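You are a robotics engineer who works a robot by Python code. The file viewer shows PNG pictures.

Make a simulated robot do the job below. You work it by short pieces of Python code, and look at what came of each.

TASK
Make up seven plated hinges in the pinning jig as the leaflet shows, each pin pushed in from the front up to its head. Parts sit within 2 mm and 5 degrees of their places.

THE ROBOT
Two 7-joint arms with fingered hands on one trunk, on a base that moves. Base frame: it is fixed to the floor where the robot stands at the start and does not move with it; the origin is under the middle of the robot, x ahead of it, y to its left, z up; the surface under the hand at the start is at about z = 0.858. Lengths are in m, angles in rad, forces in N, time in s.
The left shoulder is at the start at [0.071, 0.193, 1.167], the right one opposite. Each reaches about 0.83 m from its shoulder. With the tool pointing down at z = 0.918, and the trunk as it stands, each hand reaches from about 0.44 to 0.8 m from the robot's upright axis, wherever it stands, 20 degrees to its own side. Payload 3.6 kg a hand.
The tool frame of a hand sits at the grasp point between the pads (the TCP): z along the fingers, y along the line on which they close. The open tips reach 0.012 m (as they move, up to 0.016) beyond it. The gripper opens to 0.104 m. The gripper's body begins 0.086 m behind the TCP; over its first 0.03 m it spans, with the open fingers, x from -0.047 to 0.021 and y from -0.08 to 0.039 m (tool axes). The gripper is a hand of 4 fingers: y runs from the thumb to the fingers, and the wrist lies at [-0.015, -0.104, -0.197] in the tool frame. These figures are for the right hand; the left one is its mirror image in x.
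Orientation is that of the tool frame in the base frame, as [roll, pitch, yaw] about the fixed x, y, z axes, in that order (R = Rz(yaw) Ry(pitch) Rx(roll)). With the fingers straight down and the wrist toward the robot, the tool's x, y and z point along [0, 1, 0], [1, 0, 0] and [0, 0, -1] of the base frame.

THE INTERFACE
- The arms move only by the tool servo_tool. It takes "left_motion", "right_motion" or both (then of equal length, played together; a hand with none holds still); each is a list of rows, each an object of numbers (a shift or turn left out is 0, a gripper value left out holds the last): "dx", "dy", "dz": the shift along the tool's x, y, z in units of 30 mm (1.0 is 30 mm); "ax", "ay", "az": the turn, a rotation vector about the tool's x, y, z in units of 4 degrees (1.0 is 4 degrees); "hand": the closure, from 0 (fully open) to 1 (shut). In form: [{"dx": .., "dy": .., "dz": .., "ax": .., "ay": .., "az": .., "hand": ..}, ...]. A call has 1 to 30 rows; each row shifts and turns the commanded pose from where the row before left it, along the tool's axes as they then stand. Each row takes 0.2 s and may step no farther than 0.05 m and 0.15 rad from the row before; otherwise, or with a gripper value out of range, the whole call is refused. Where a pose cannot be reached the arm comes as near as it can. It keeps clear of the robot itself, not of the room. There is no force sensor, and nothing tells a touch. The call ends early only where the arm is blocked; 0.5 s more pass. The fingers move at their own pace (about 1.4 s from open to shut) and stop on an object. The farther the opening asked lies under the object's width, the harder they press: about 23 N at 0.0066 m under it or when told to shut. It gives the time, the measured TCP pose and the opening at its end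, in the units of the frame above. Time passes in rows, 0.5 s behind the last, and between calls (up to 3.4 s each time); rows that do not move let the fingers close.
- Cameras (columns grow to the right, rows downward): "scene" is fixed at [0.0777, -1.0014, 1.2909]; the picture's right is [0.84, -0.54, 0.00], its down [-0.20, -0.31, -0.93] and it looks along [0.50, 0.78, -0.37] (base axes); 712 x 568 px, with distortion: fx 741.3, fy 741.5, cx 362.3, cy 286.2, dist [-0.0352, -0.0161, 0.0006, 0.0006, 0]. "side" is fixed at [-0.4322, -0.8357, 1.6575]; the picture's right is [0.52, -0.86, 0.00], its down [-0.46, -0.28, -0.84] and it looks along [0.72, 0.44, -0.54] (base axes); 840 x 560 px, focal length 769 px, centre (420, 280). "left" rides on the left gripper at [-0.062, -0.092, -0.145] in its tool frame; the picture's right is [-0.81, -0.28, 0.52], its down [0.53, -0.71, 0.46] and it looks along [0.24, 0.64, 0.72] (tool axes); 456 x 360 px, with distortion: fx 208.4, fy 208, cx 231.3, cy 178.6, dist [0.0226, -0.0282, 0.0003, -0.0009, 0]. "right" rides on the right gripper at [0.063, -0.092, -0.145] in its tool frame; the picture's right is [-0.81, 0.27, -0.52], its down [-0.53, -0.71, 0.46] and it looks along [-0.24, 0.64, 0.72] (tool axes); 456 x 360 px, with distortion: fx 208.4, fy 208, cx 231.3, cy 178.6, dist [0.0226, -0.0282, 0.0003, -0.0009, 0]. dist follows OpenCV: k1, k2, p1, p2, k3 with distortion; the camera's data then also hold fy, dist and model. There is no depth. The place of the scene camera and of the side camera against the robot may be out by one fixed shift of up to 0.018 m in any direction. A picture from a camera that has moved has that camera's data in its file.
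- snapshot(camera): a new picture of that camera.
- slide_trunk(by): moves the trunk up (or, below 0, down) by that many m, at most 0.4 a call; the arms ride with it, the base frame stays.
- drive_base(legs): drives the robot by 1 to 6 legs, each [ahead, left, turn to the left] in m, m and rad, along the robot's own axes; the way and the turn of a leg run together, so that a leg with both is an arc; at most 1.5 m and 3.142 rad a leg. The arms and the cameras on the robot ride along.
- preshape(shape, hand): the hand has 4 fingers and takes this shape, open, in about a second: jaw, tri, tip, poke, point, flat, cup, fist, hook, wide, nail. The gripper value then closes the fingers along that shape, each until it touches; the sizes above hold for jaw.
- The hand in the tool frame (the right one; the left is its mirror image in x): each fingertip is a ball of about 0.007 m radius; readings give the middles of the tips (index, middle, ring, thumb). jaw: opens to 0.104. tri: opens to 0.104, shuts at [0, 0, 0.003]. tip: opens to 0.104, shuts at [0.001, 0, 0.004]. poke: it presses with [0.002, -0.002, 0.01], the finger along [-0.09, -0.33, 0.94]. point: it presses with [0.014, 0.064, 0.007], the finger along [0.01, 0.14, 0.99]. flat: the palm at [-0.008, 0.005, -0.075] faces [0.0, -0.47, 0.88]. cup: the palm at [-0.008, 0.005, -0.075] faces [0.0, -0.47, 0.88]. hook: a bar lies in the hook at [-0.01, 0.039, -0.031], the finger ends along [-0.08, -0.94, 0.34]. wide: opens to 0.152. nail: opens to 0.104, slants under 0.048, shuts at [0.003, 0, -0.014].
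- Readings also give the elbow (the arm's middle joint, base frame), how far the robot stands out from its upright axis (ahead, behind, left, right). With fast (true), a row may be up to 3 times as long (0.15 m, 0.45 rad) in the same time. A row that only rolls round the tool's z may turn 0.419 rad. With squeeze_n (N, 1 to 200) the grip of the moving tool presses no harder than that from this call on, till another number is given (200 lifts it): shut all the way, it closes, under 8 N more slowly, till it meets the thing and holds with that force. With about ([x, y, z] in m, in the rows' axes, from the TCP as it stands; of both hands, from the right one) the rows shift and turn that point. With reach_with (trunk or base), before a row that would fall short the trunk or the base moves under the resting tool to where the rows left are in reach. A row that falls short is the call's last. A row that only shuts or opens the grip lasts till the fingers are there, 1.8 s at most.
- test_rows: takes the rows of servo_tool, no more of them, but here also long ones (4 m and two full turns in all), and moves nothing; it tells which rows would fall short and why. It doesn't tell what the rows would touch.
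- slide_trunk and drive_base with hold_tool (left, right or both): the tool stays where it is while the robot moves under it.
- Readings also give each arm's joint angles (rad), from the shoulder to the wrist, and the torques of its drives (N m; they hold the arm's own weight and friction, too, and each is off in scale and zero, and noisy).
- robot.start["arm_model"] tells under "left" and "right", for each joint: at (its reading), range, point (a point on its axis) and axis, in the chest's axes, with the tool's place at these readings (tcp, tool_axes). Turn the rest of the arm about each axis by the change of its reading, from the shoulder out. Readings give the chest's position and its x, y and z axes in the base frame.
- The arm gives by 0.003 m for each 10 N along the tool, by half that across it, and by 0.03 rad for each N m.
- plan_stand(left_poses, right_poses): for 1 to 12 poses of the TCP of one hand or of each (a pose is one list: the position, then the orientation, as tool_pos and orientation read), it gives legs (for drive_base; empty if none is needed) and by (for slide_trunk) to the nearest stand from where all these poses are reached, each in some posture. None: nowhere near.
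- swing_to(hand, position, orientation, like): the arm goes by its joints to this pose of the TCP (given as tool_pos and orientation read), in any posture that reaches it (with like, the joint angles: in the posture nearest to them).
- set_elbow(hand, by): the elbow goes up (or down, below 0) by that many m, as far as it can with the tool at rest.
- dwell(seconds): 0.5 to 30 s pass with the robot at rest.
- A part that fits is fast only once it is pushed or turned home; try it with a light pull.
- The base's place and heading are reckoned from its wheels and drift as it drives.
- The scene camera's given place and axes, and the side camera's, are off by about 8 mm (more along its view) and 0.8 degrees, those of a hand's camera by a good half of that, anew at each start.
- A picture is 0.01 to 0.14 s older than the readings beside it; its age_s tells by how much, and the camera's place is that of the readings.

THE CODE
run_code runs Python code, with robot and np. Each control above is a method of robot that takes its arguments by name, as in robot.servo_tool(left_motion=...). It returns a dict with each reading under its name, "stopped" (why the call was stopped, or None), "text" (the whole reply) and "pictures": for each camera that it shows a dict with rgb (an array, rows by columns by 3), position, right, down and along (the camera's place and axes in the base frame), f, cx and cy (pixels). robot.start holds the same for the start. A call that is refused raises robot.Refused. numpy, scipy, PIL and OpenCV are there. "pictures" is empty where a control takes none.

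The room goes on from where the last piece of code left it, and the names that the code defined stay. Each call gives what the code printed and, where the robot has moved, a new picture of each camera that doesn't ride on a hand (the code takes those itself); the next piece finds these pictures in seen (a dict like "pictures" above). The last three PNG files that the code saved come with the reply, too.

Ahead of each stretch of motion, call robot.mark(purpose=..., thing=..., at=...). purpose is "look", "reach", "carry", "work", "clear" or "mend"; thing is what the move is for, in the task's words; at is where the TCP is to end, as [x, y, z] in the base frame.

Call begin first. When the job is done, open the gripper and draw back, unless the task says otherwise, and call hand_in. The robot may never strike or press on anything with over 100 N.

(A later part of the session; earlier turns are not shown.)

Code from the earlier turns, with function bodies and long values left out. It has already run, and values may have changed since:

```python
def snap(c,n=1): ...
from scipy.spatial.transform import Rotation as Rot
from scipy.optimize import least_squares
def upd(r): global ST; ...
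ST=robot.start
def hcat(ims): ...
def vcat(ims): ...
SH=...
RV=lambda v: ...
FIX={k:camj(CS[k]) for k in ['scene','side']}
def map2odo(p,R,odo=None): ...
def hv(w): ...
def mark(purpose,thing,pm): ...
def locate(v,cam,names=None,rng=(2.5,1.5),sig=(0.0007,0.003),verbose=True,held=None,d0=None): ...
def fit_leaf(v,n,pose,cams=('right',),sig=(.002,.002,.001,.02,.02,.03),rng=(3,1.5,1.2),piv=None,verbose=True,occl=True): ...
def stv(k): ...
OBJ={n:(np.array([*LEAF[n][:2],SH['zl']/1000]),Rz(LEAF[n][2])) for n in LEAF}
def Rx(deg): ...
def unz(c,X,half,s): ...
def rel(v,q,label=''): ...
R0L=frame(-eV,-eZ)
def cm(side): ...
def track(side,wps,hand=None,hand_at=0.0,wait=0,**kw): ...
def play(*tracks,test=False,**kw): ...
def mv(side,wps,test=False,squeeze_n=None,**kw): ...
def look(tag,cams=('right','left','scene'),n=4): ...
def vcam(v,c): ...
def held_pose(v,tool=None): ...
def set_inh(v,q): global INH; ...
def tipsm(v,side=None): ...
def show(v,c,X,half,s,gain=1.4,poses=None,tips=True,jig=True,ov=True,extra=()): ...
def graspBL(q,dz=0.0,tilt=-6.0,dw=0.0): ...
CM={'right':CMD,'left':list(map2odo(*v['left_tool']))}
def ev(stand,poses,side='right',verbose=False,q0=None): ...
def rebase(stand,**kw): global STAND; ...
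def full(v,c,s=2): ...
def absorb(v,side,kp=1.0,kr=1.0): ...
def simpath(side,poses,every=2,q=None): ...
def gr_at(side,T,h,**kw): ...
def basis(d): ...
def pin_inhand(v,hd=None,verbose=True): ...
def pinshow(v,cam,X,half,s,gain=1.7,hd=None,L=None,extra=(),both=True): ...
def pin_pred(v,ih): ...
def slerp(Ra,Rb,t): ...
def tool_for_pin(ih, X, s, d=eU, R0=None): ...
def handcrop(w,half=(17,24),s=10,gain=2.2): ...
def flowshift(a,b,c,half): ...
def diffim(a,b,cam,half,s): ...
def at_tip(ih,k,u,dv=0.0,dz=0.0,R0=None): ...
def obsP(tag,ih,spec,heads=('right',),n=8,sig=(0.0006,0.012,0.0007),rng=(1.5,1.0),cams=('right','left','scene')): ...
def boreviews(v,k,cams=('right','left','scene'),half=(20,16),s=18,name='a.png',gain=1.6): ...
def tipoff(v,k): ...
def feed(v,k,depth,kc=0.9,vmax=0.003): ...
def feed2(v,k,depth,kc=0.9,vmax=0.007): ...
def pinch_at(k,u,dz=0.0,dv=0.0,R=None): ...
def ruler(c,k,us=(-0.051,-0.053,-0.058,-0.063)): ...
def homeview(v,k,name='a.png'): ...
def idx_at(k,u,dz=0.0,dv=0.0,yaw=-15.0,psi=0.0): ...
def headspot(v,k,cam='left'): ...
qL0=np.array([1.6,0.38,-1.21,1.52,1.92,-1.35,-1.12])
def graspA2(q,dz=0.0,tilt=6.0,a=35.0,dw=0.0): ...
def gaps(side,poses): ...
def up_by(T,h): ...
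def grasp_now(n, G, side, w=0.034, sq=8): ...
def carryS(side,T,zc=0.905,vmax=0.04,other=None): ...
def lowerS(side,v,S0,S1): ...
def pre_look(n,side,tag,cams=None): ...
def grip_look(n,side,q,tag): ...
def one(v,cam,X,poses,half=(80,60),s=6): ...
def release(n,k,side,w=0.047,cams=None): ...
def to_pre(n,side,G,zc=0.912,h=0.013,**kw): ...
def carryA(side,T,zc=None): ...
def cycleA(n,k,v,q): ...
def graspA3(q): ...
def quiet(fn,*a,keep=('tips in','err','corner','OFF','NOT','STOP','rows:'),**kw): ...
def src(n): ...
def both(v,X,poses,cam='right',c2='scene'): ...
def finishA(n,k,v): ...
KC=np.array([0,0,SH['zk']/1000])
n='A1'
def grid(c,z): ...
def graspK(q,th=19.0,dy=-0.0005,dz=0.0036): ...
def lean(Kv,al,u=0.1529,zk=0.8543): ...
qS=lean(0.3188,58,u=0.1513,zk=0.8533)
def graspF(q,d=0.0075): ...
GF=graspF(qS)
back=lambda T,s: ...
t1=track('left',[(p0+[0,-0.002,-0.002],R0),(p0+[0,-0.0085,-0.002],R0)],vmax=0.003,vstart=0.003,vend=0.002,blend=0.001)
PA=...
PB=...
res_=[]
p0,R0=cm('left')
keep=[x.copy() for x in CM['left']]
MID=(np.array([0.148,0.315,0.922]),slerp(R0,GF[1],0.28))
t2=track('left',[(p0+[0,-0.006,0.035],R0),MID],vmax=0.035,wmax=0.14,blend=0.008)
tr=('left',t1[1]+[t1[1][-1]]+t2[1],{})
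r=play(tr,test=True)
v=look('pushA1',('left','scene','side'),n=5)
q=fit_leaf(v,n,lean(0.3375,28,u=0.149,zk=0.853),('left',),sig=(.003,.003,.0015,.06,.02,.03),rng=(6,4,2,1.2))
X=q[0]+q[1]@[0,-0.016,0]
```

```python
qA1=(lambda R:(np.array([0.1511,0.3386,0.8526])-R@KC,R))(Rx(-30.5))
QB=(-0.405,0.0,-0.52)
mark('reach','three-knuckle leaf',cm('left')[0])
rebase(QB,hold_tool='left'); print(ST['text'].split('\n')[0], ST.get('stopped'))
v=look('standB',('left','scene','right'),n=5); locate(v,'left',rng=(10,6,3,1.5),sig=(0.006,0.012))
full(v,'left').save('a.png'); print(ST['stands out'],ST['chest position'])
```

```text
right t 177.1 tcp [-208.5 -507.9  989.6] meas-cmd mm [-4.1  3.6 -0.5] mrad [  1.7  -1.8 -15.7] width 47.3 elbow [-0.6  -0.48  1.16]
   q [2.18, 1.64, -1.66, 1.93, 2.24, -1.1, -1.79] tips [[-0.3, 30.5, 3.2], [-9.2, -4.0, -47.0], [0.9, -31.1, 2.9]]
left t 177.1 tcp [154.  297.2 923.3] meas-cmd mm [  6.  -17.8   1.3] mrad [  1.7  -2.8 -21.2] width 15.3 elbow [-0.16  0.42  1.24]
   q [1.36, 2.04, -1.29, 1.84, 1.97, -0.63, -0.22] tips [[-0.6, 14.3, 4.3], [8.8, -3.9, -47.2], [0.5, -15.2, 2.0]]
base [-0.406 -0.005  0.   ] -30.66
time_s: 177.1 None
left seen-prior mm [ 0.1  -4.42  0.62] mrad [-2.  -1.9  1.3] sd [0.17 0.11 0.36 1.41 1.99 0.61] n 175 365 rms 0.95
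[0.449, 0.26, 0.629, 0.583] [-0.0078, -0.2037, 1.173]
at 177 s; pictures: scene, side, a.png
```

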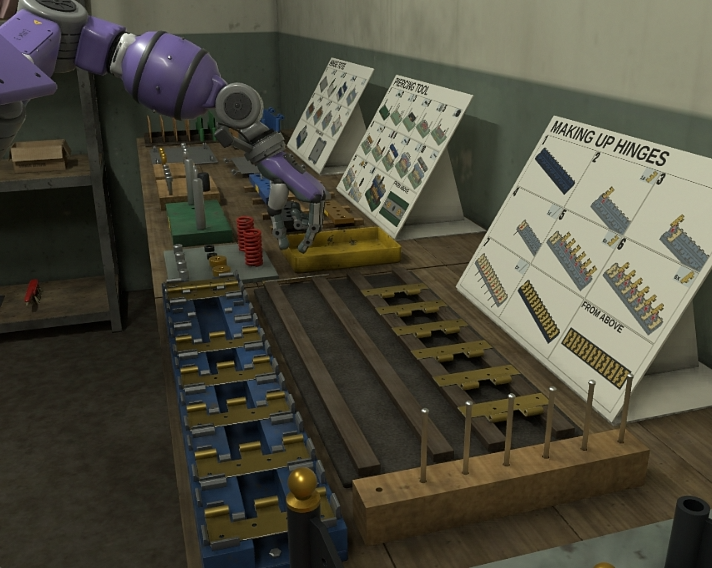

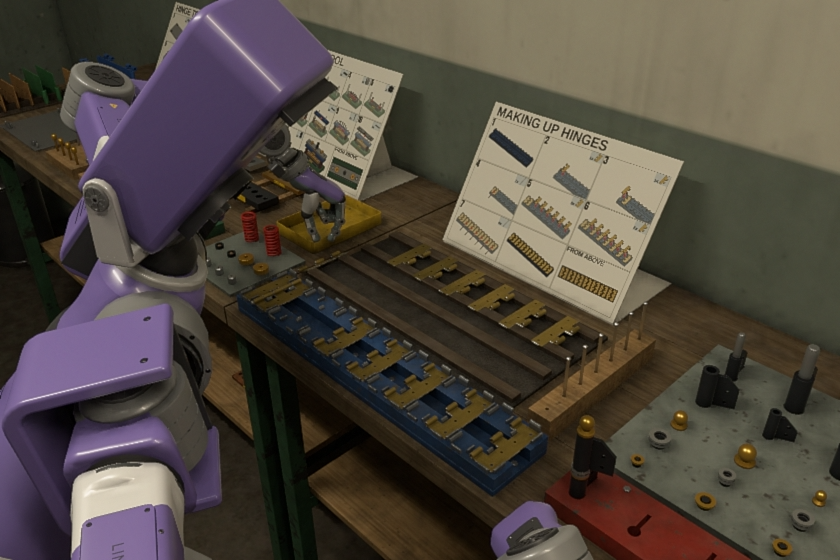

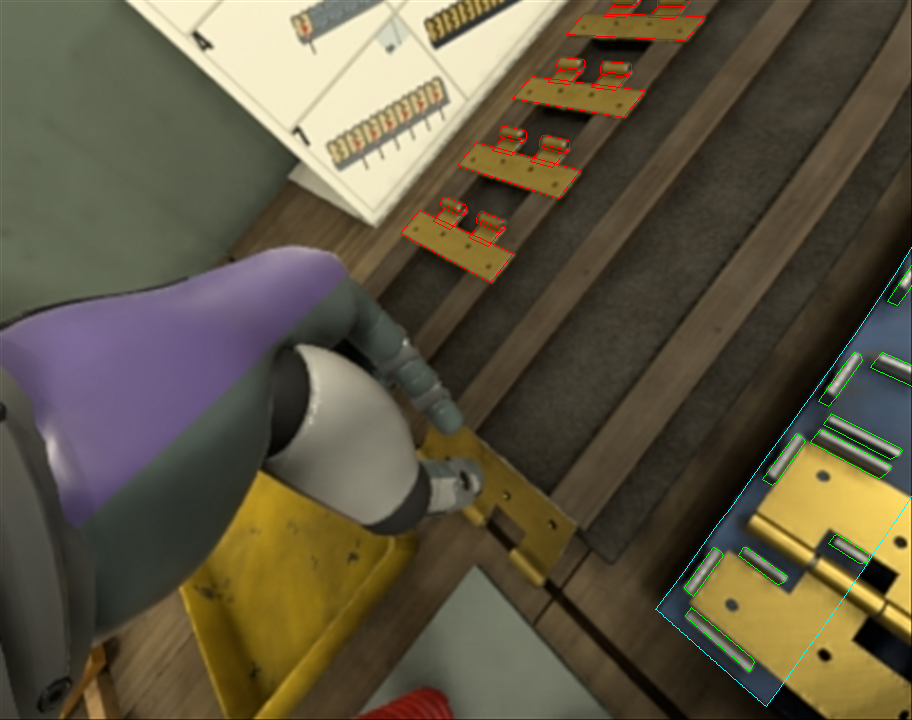

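```python
absorb(v,'left',0.95,[.3,.3,.8])
TH=33.0; RF=Rx(TH)@R0L; FB=np.array([-0.0006,0.0130,0.0042])   # middle of the two finger balls at 12 mm opening
def fb_at(vv,z,u=0.1505,R=None,fb=None):
    R=RF if R is None else R; return np.array([u,vv,z])-R@(FB if fb is None else fb),R
A_=fb_at(0.2935,0.876); print(A_[0])
p0,R0=cm('left'); mark('reach','three-knuckle leaf',A_[0])
tr=track('left',[(np.array([0.150,0.302,0.918]),slerp(R0,RF,0.8)),(A_[0]+[0,-0.003,0.012],RF),A_],hand=hv(0.012),hand_at=-1,vmax=0.03,wmax=0.14,blend=0.008)
simpath('left',tr[1],every=3); r=play(tr,test=True); assert 'every row' in r['text']
upd(robot.preshape(shape='tri',hand='left')); play(tr)
v=look('preScoop',('left','scene'),n=6); locate(v,'left',rng=(6,3,1.5),sig=(0.002,0.005))
q=fit_leaf(v,n,qA1,('left',),sig=(.001,.001,.001,.02,.01,.02),rng=(3,2,1.2)); print('K',q[0]+q[1]@KC,'edge',q[0]+q[1]@[0,-0.0371,0]); print(tipsm(v))
X=q[0]+q[1]@[0,-0.03,0]; both(v,X,{n:q},cam='left')
```

```text
[0.1511     0.30211523 0.88660272]
0 tcp [148 310 922] wrist [  92  369 1130] elbow [-171  420 1240] m 0.52 e 0.0000 [ 1.41  2.04 -1.33  1.82  1.99 -0.67 -0.29]
3 tcp [149 307 921] wrist [ 124  351 1138] elbow [-146  418 1219] m 0.63 e 0.0000 [ 1.46  1.93 -1.27  1.74  1.93 -0.93 -0.56]
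6 tcp [150 303 919] wrist [ 150  320 1141] elbow [-117  409 1203] m 0.74 e 0.0000 [ 1.44  1.82 -1.17  1.7   1.83 -1.16 -0.81]
9 tcp [151 300 903] wrist [ 165  285 1125] elbow [ -93  399 1187] m 0.72 e 0.0000 [ 1.39  1.73 -1.11  1.7   1.72 -1.29 -1.02]
11 tcp [151 302 887] wrist [ 166  282 1108] elbow [ -88  396 1184] m 0.74 e 0.0000 [ 1.35  1.71 -1.12  1.69  1.69 -1.27 -1.06]
12 rows: every row is in reach
left t 181.0 tcp [157.1 287.8 887.1] meas-cmd mm [  6.  -14.3   0.5] mrad [  1.5  -5.7 -18.9] width 13.3 elbow [-0.08  0.39  1.18]
   q [1.26, 1.68, -1.01, 1.7, 1.68, -1.28, -1.04] tips [[-9.4, 12.8, 4.1], [9.1, 13.0, 3.9], [-0.2, -14.0, 3.5]]
left seen-prior mm [-0.06 -0.49  0.76] mrad [ 1.2 -3.3  4.7] sd [0.12 0.08 0.22 1.1  1.12 0.51] n 88 707 rms 1.40
A1 at [150.38 337.7  849.88] deg [-31.02  -0.14   0.14] | moved [-0.68  0.63 -0.13] [-0.52 -0.09  0.17] sd [0.33 0.17 0.92 0.8  0.56 0.35] {'left': 47} rms 0.69
K [0.15037202 0.3391595  0.85229656] edge [0.15044536 0.30591004 0.86899564]
[[141.7, 293.1, 876.9], [160.2, 292.9, 877.0], [150.8, 315.3, 892.1]]
at 181 s; pictures: scene, side, a.png
```

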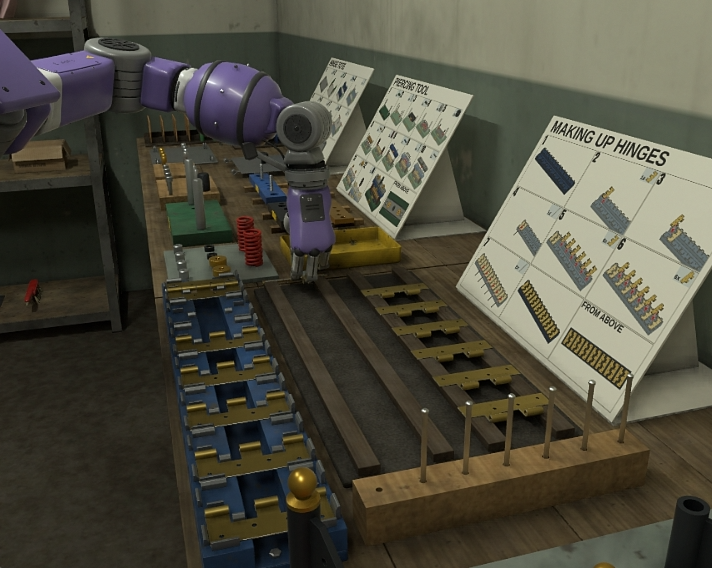

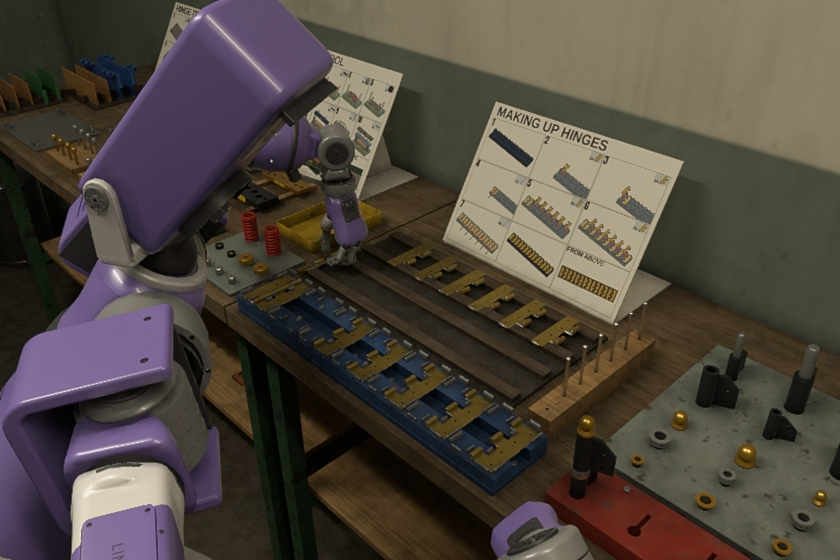

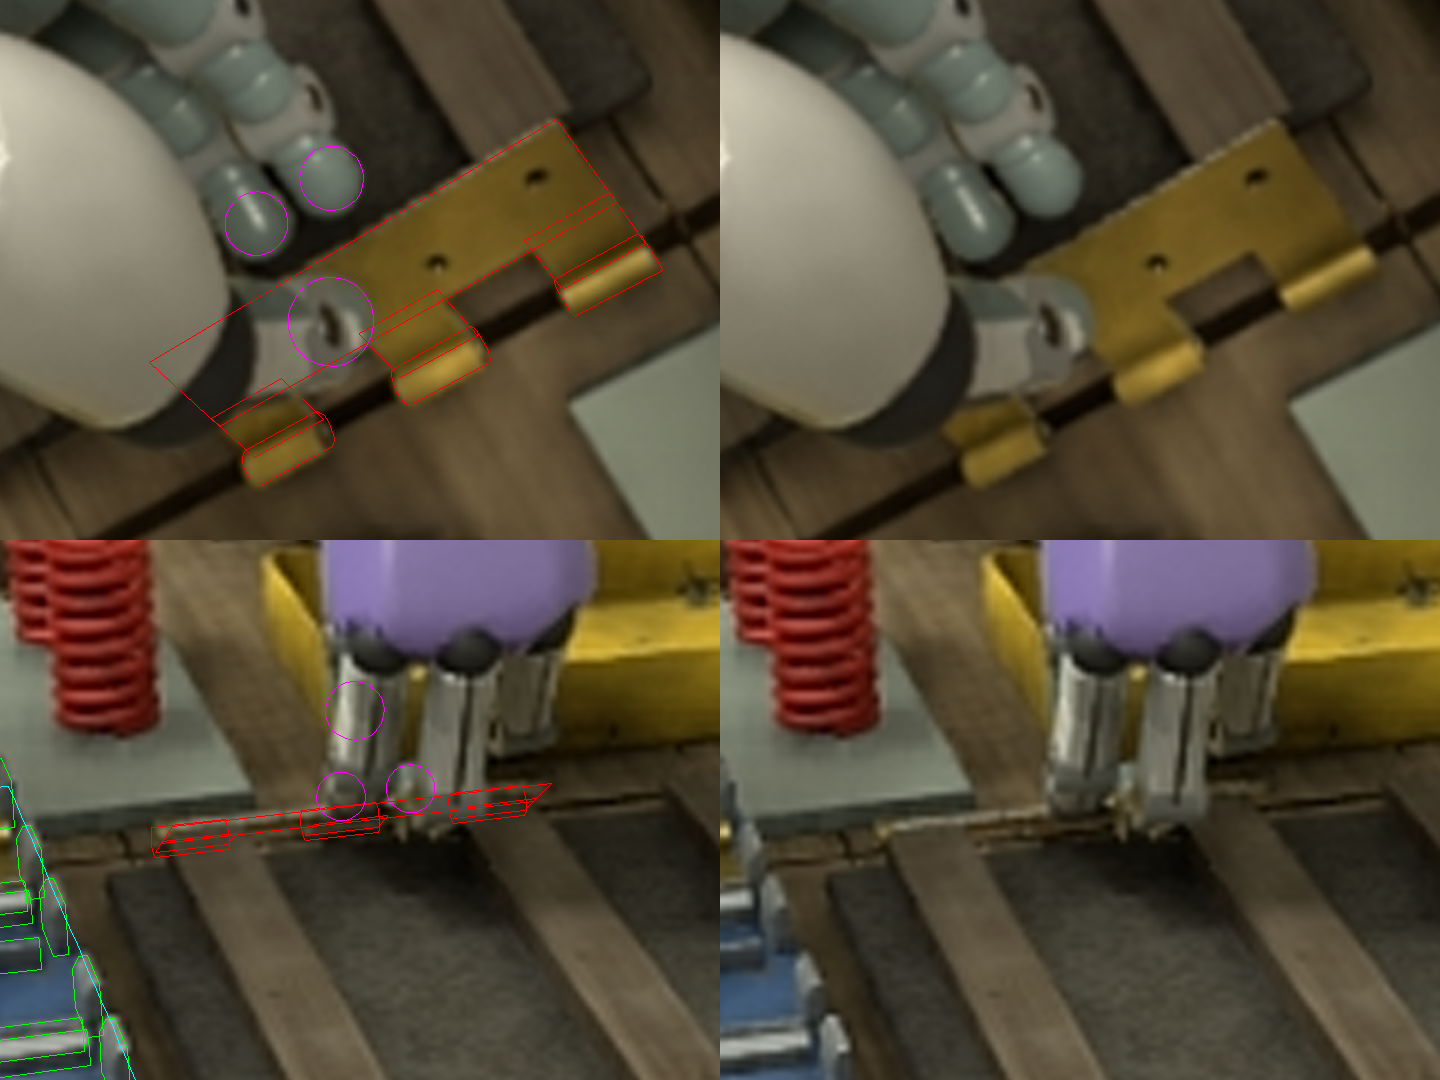

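```python
v['side']=snap('side',8); ims=[]
for cam,half,s in (('side',(40,40),9),('scene',(40,40),9)):
    c=vcam(v,cam); L=[(c.proj(np.c_[np.full(8,u),np.linspace(0.2,0.305,8),np.full(8,0.8678)]),(0,255,255)) for u in (0.099,0.118,0.172,0.191)]
    L+=[(c.proj(np.c_[np.full(8,0.172),np.linspace(0.2,0.305,8),np.full(8,0.857)]),(255,255,0))]
    ims.append(hcat([show(v,cam,np.array([0.155,0.285,0.885]),half,s,2.0,jig=False,extra=L),show(v,cam,np.array([0.155,0.285,0.885]),half,s,2.0,ov=False)]))
vcat(ims).save('a.png')
```

```text
at 181 s; pictures: a.png
```

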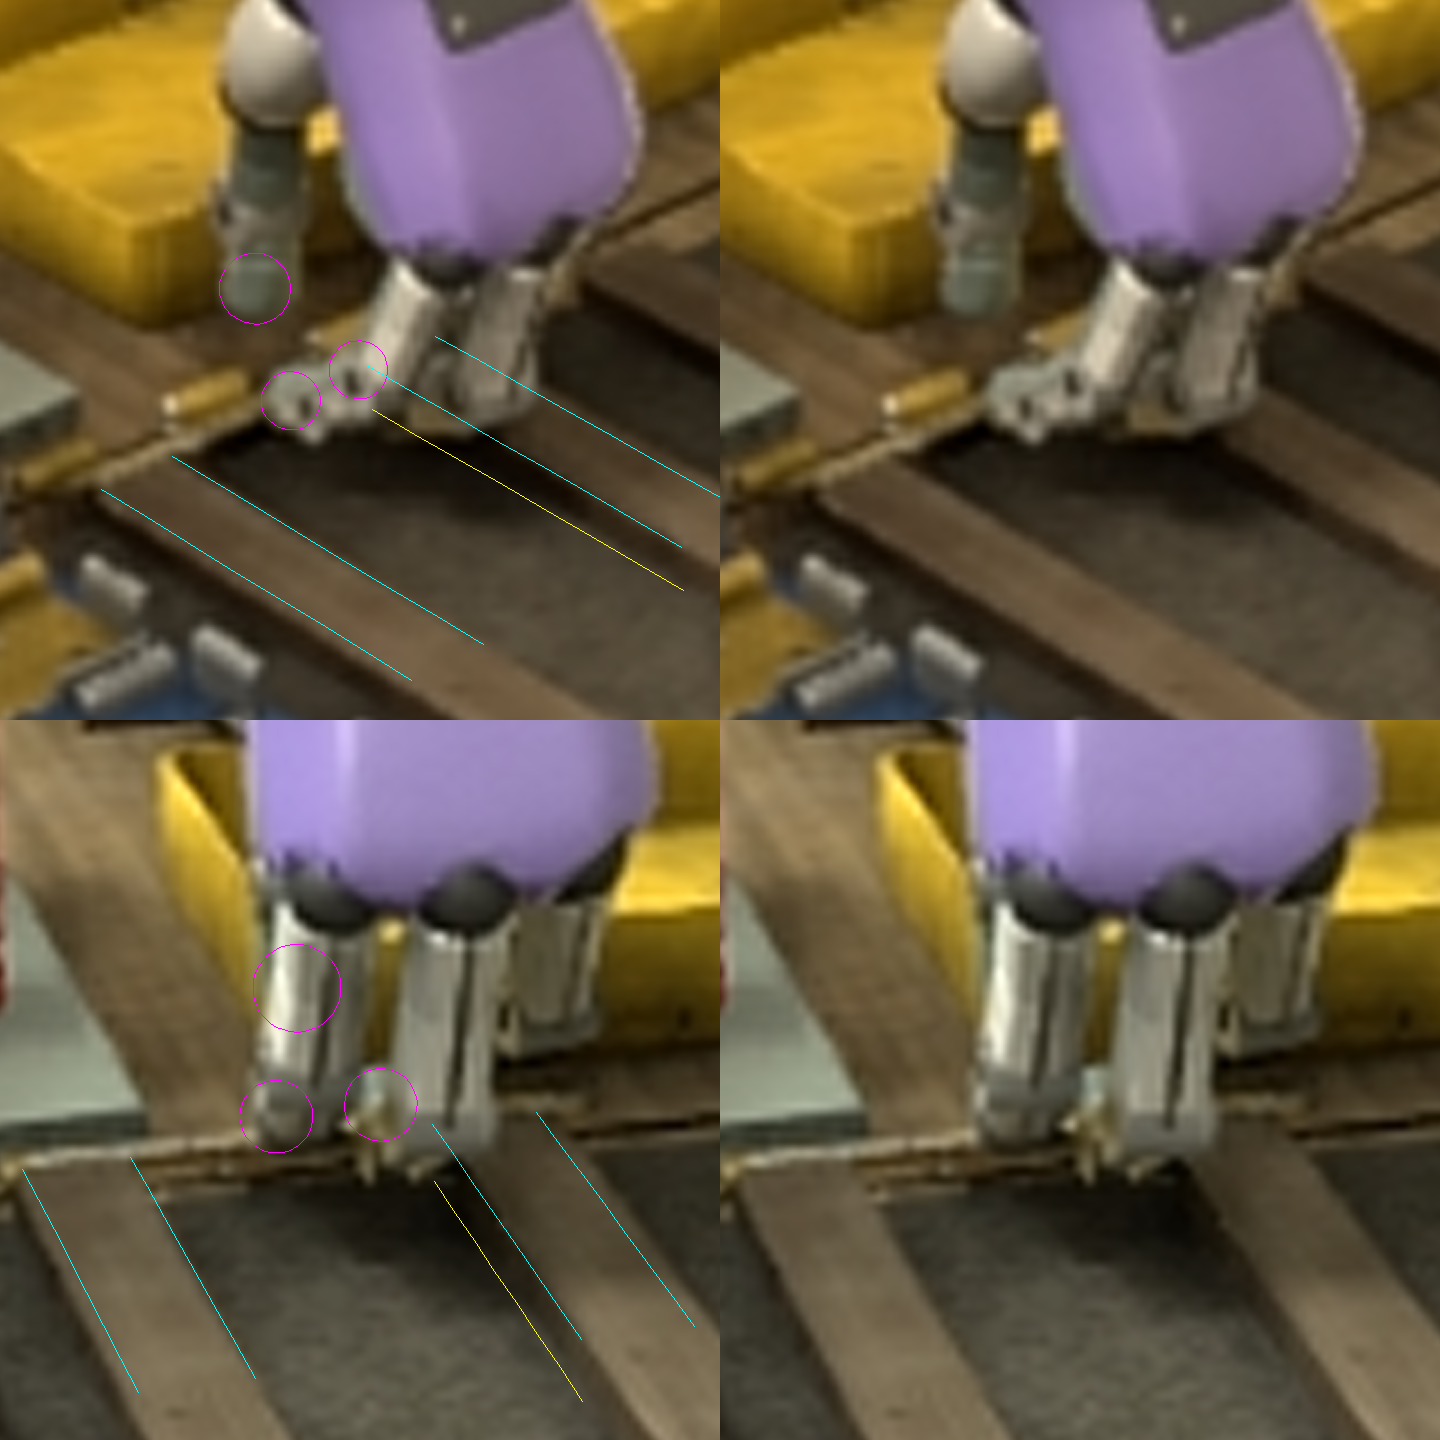

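```python
absorb(v,'left',0.9,[.3,.3,.7]); FB=np.array([-0.0002,0.0129,0.0040])
W=[fb_at(a/1000,b/1000,0.1472,Rx(t)@R0L) for a,b,t in ((295.0,872,28),(296.5,867,25),(297.8,863.9,24),(300.4,864.0,24),(301.8,866.4,25.5),(303.4,869.0,27),(306,871.8,30),(307.6,869.6,32),(309.0,867.4,33))]
mark('mend','three-knuckle leaf',W[-1][0])
play(('left',[map2odo(*w) for w in W],{}))
v=look('scoop',('left','scene','side'),n=5); locate(v,'left',rng=(4,2,1.5),sig=(0.001,0.004))
q=fit_leaf(v,n,lean(0.339,45,u=0.1505,zk=0.8524),('left',),sig=(.001,.002,.001,.12,.01,.02),rng=(5,3,2,1.2)); print('K',q[0]+q[1]@KC,'edge',q[0]+q[1]@[0,-0.0371,0]); print(tipsm(v)); rel(v,q)
X=q[0]+q[1]@[0,-0.02,0]; both(v,X,{n:q},cam='left',c2='side')
```

```text
left t 183.1 tcp [153.2 305.4 878.3] meas-cmd mm [  5.8 -12.3   0.5] mrad [  5.5  -2.7 -24.8] width 12.6 elbow [-0.08  0.39  1.18]
   q [1.23, 1.71, -1.03, 1.68, 1.7, -1.23, -1.09] tips [[-8.2, 12.6, 4.0], [9.1, 13.0, 3.9], [0.4, -12.8, 2.2]]
left seen-prior mm [-0.31  0.14  0.08] mrad [ 4.4  0.7 -0.2] sd [0.12 0.08 0.23 1.14 1.13 0.53] n 79 592 rms 1.33
A1 at [149.9  338.99 851.  ] deg [-42.63   0.08  -0.39] | moved [-0.71  1.42 -0.  ] [ 2.37 -0.07 -0.38] sd [0.35 0.36 0.94 1.74 0.57 0.79] {'left': 17} rms 0.63
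K [0.14991125 0.34090753 0.85307469] edge [0.14968793 0.31169787 0.87612109]
[[138.9, 309.4, 867.6], [156.2, 309.0, 867.5], [147.5, 329.7, 883.0]]
  tips in leaf frame  [[-10.8, -33.1, -7.9], [6.5, -33.2, -8.1], [-2.3, -28.5, 17.2]]
at 183 s; pictures: scene, side, a.png
```

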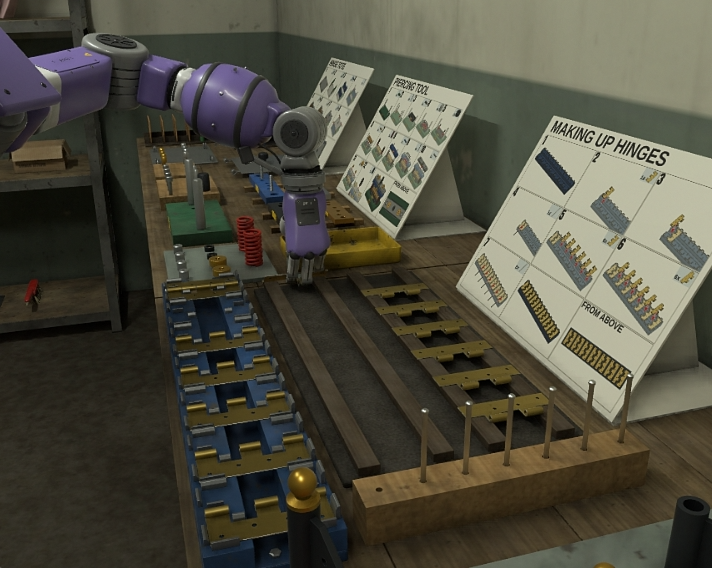

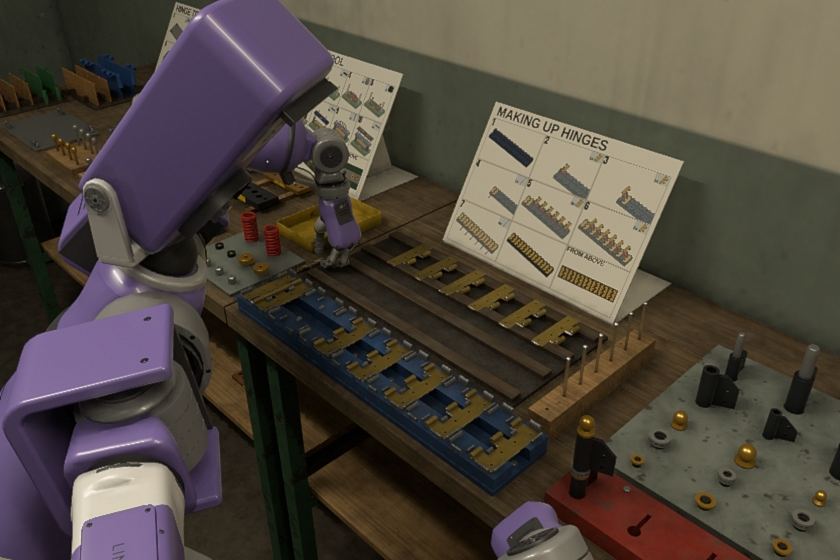

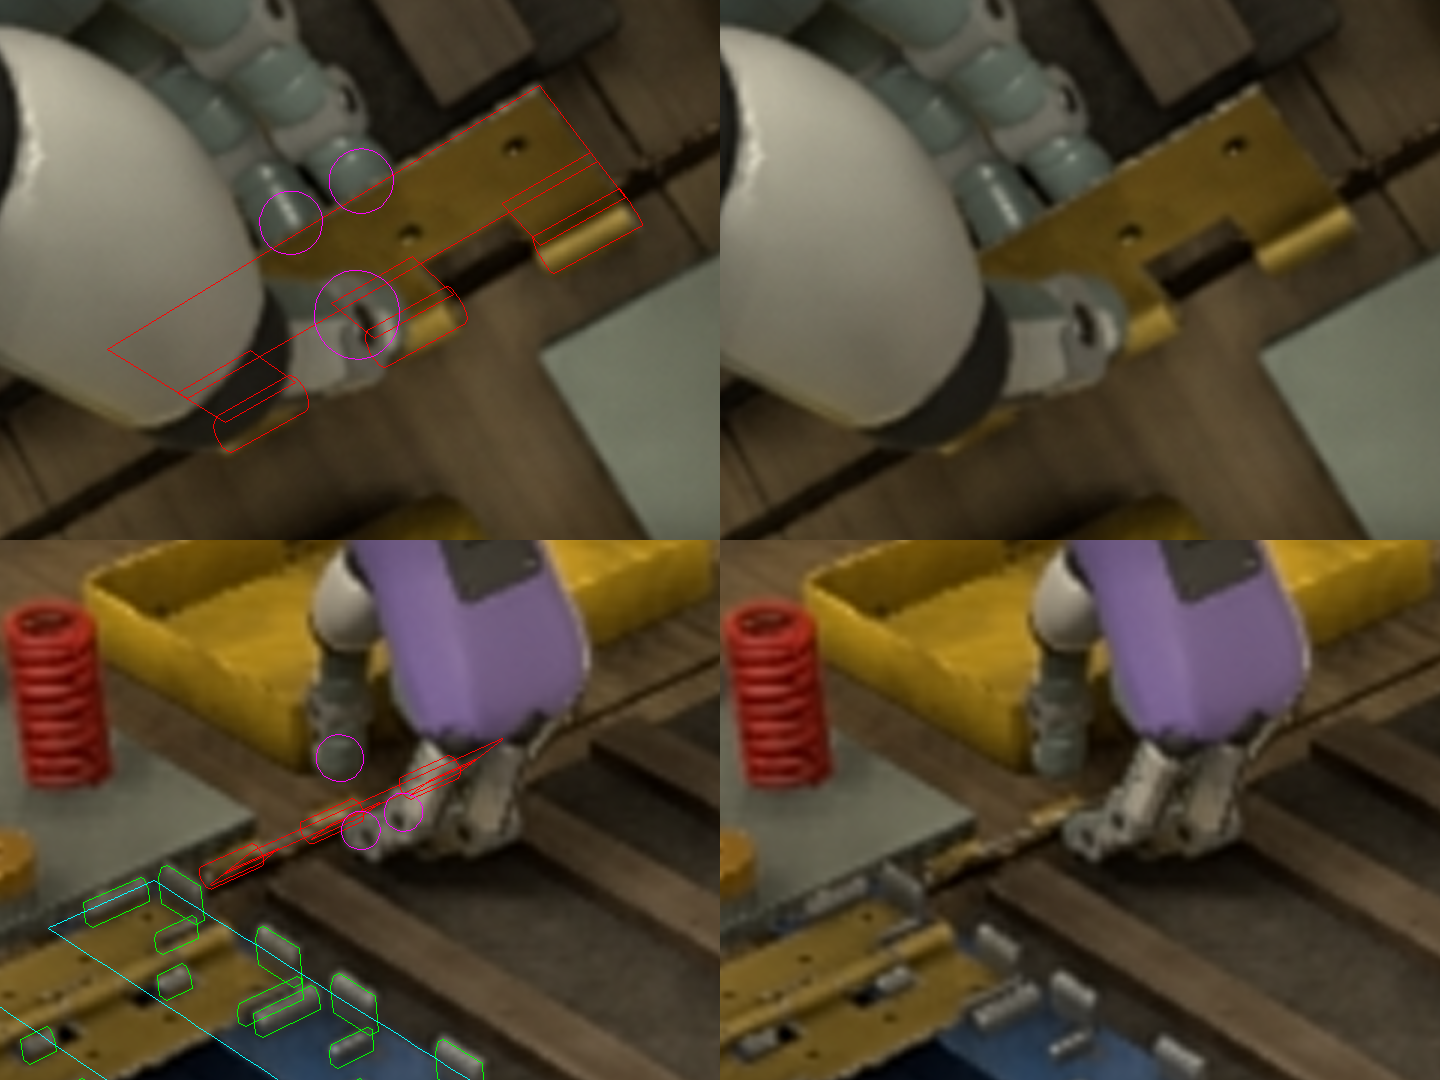

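```python
T=fb_at(0.3122,0.8662,0.1472,Rx(36)@R0L)
mark('mend','three-knuckle leaf',T[0])
gr_at('left',T,1.0,squeeze_n=6)
v=look('pinchF',('left','scene','side'),n=5); locate(v,'left',rng=(4,2,1.5),sig=(0.001,0.004))
q=fit_leaf(v,n,lean(0.342,53,u=0.15,zk=0.8533),('left',),sig=(.001,.003,.001,.12,.01,.02),rng=(5,3,2,1.2)); print('K',q[0]+q[1]@KC,'edge',q[0]+q[1]@[0,-0.0371,0]); print(tipsm(v)); rel(v,q); set_inh(v,q)
X=q[0]+q[1]@[0,-0.02,0]; both(v,X,{n:q},cam='left',c2='scene')
```

```text
left t 184.2 tcp [153.1 306.7 876.2] meas-cmd mm [  5.7 -13.6  -0.8] mrad [  0.2   1.3 -27.9] width 0.0 elbow [-0.08  0.4   1.18]
   q [1.22, 1.69, -1.02, 1.69, 1.65, -1.26, -1.05] tips [[-8.0, 3.9, 5.1], [9.4, 5.3, 4.6], [0.3, -9.2, 4.7]]
left seen-prior mm [-0.74 -0.53  0.15] mrad [ 0.6  3.8 -0.7] sd [0.12 0.08 0.25 1.33 1.2  0.55] n 63 530 rms 1.38
A1 at [149.99 338.26 851.43] deg [-53.74  -0.02   0.03] | moved [ 0.   -1.28 -0.02] [-0.74 -0.    0.04] sd [1.   1.05 1.   6.68 0.57 1.14] {'left': 1} rms 0.28
K [0.14999131 0.34053449 0.85309996] edge [0.15000636 0.31631149 0.88134243]
[[138.6, 319.6, 870.8], [156.0, 318.2, 870.3], [147.0, 330.0, 878.8]]
  tips in leaf frame  [[-11.4, -26.7, -3.6], [6.0, -27.1, -5.0], [-3.0, -27.0, 9.5]]
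at 184 s; pictures: scene, side, a.png
```

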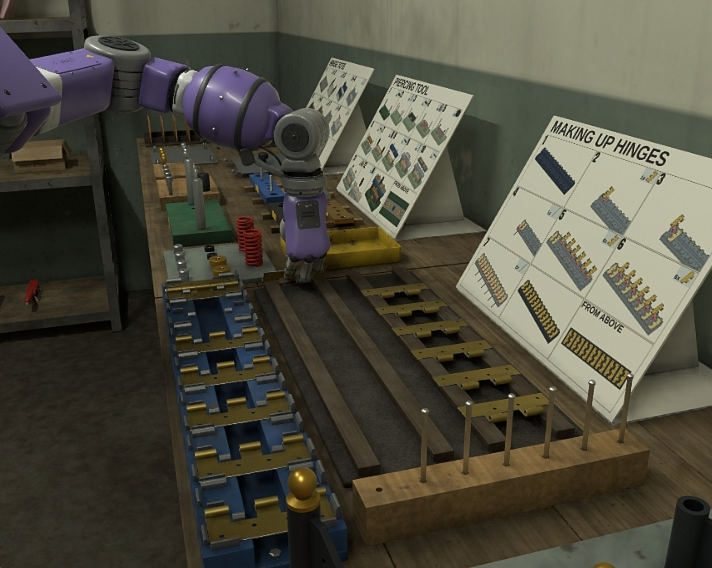

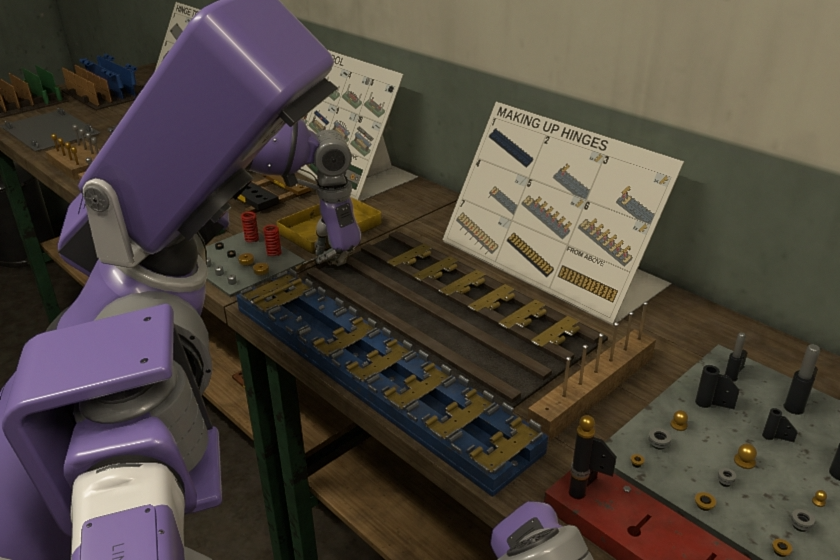

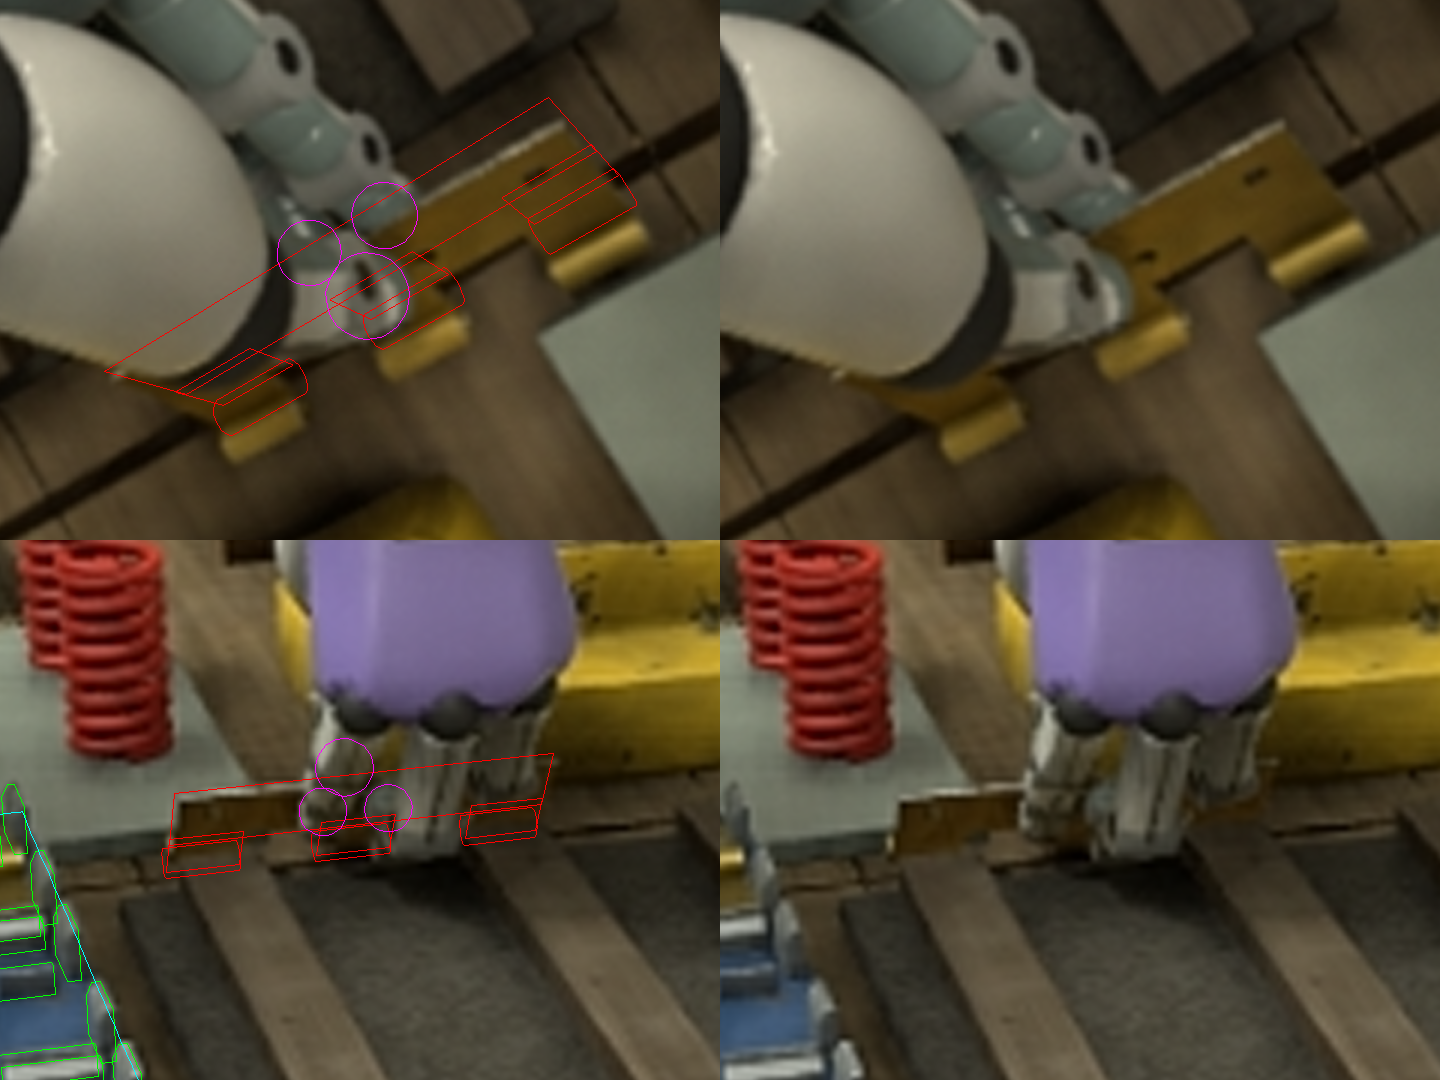

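```python
cl=vcam(v,'left'); ul=unz(cl,X,(80,60),4.5); us=unz(FIX['scene'],X,(60,45),6)
def fit_pts(pts,q0,sig=(.005,.005,.005,.2,.05,.05)):
    mk=lambda d:(q0[0]+d[:3],RV(d[3:])@q0[1])
    def f(d):
        o,R=mk(d); return np.concatenate([(c.proj(o+R@np.array(P))-m)/0.5 for c,P,m in pts]+[d/np.array(sig)])
    r=least_squares(f,np.zeros(6),x_scale=1e-3); print('res',np.round(r.fun[:-6]*0.5,1)); return mk(r.x)
Lh=SH['L']/1000; sc=FIX['scene']
q=fit_pts([(cl,[-Lh,-0.0371,0],ul(563,124)),(cl,[Lh,-0.0371,0],ul(116,375)),(sc,[-Lh,-0.0371,-0.0006],us(180,257)),(sc,[Lh,-0.0371,-0.0006],us(553,223)),(cl,[-0.041,0,0.0028],ul(597,252)),(cl,[0,0,0.0028],ul(422,348)),(cl,[0.041,0,0.0028],ul(261,431))],lean(0.347,50,u=0.15,zk=0.8535))
print(np.round(np.degrees(Rot.from_matrix(q[1]).as_rotvec()),1),'K',q[0]+q[1]@KC); rel(v,q); set_inh(v,q)
both(v,X,{n:q},cam='left',c2='scene')
```

```text
res [-0.3 -0.1 -1.   0.3 -0.7  0.6  0.3 -0.3 -0.1  0.9  0.3 -0.4  1.  -0.6]
[-44.9   0.3  -2. ] K [0.15197589 0.34797891 0.8545352 ]
  tips in leaf frame  [[-12.3, -32.0, -5.9], [5.1, -32.1, -7.0], [-4.2, -30.0, 7.2]]
at 184 s; pictures: a.png
```

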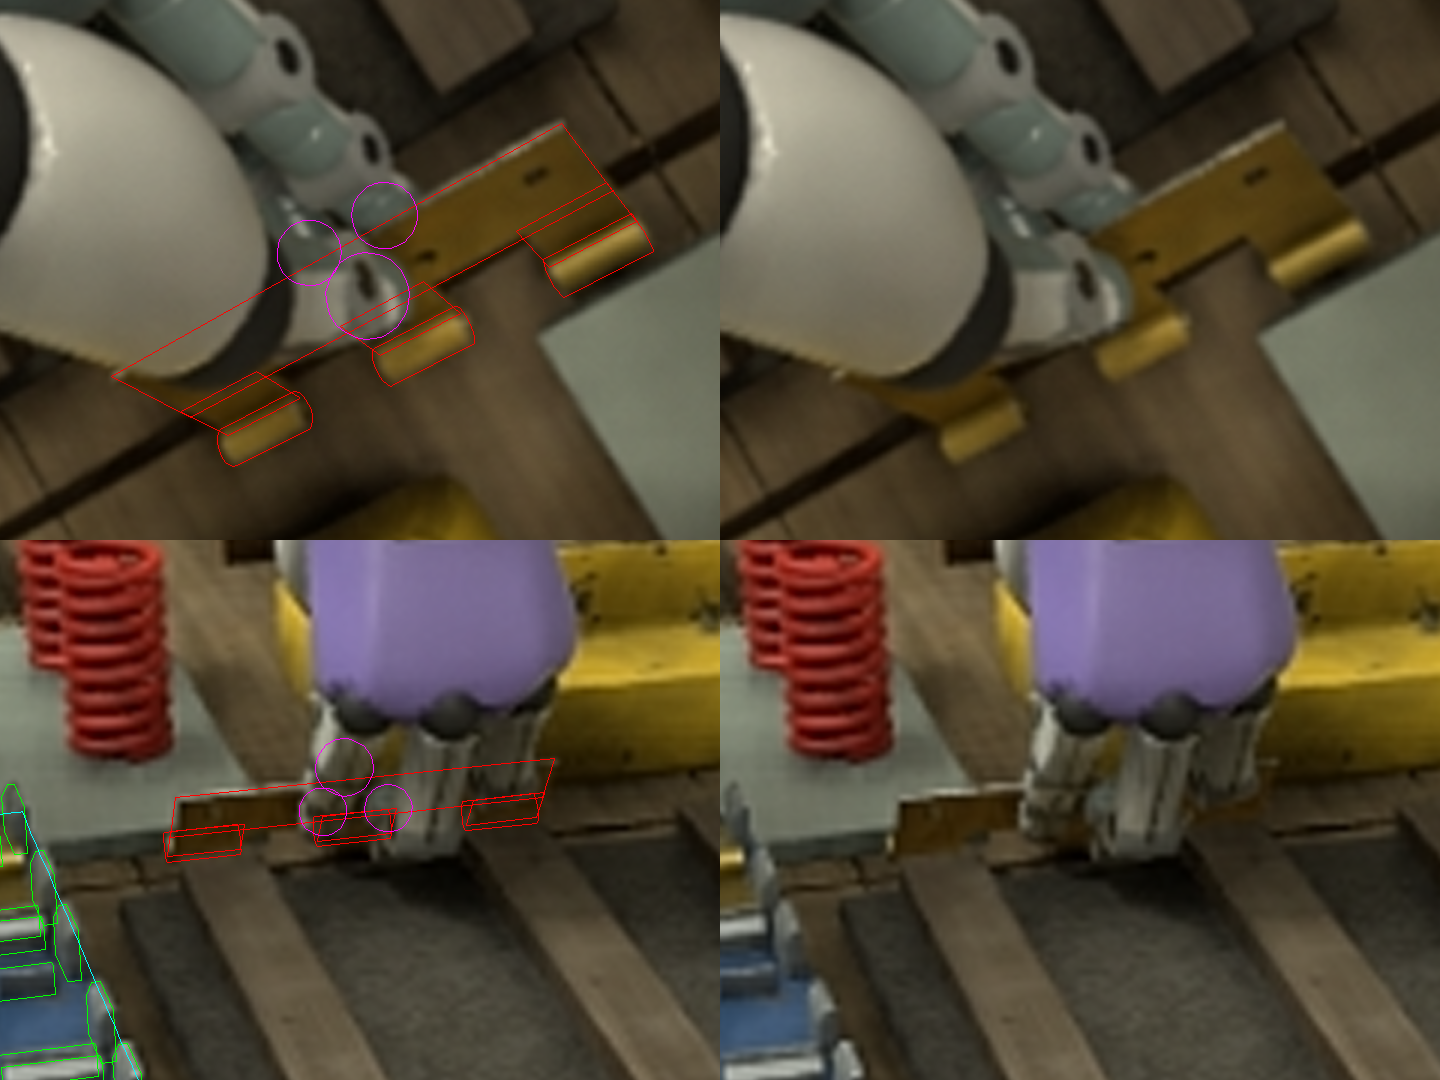

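```python
p0,R0=cm('left'); T=(p0+[-0.002,-0.105,0.027],R0)
mark('mend','three-knuckle leaf',T[0])
mv('left',[(p0+[0,-0.002,0.012],R0),(p0+[0,-0.022,0.031],R0),(p0+[-0.002,-0.085,0.031],R0),T],vmax=0.018,acc=0.005,blend=0.006,vstart=0.004,vend=0.004)
v=look('liftF',('left','scene','side'),n=5); locate(v,'left',rng=(4,2,1.5),sig=(0.001,0.004))
q0=held_pose(v); pv=q0[0]+q0[1]@[0,-0.031,0]; q0=(Rx(-10)@(q0[0]-pv)+pv,Rx(-10)@q0[1])
q=fit_leaf(v,n,q0,('left',),sig=(.001,.001,.001,.12,.04,.02),rng=(5,3,2,1.2),piv=pv); print('K',q[0]+q[1]@KC,'edge',q[0]+q[1]@[0,-0.0371,0]); print(tipsm(v)); rel(v,q)
X=q[0]+q[1]@[0,-0.02,0]; both(v,X,{n:q},cam='left',c2='scene')
```

```text
left t 186.6 tcp [149.2 202.  905.3] meas-cmd mm [  3.8 -13.3   1.3] mrad [  0.2  -0.7 -26.9] width 0.0 elbow [-0.04  0.37  1.15]
   q [1.29, 1.49, -0.86, 1.83, 1.51, -1.51, -0.74] tips [[-9.2, 3.0, 4.0], [8.7, 5.2, 4.6], [-0.5, -7.9, 2.8]]
left seen-prior mm [0.08 0.44 0.65] mrad [-0.4  4.4 -1.6] sd [0.09 0.07 0.12 0.7  0.9  0.33] n 365 700 rms 1.32
A1 at [150.64 239.47 877.67] deg [-51.55   3.8   -3.49] | moved [0.02 0.21 0.04] [ 3.48  2.42 -2.83] sd [1.   0.69 1.   1.6  2.11 0.52] {'left': 32} rms 0.42
K [0.15087548 0.24167576 0.87941839] edge [0.14971074 0.216457   0.90675058]
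[[136.3, 215.7, 899.7], [154.2, 214.2, 897.9], [145.0, 223.8, 907.0]]
  tips in leaf frame  [[-13.1, -32.4, -6.1], [4.9, -31.4, -6.9], [-5.3, -32.9, 5.5]]
at 187 s; pictures: scene, side, a.png
```

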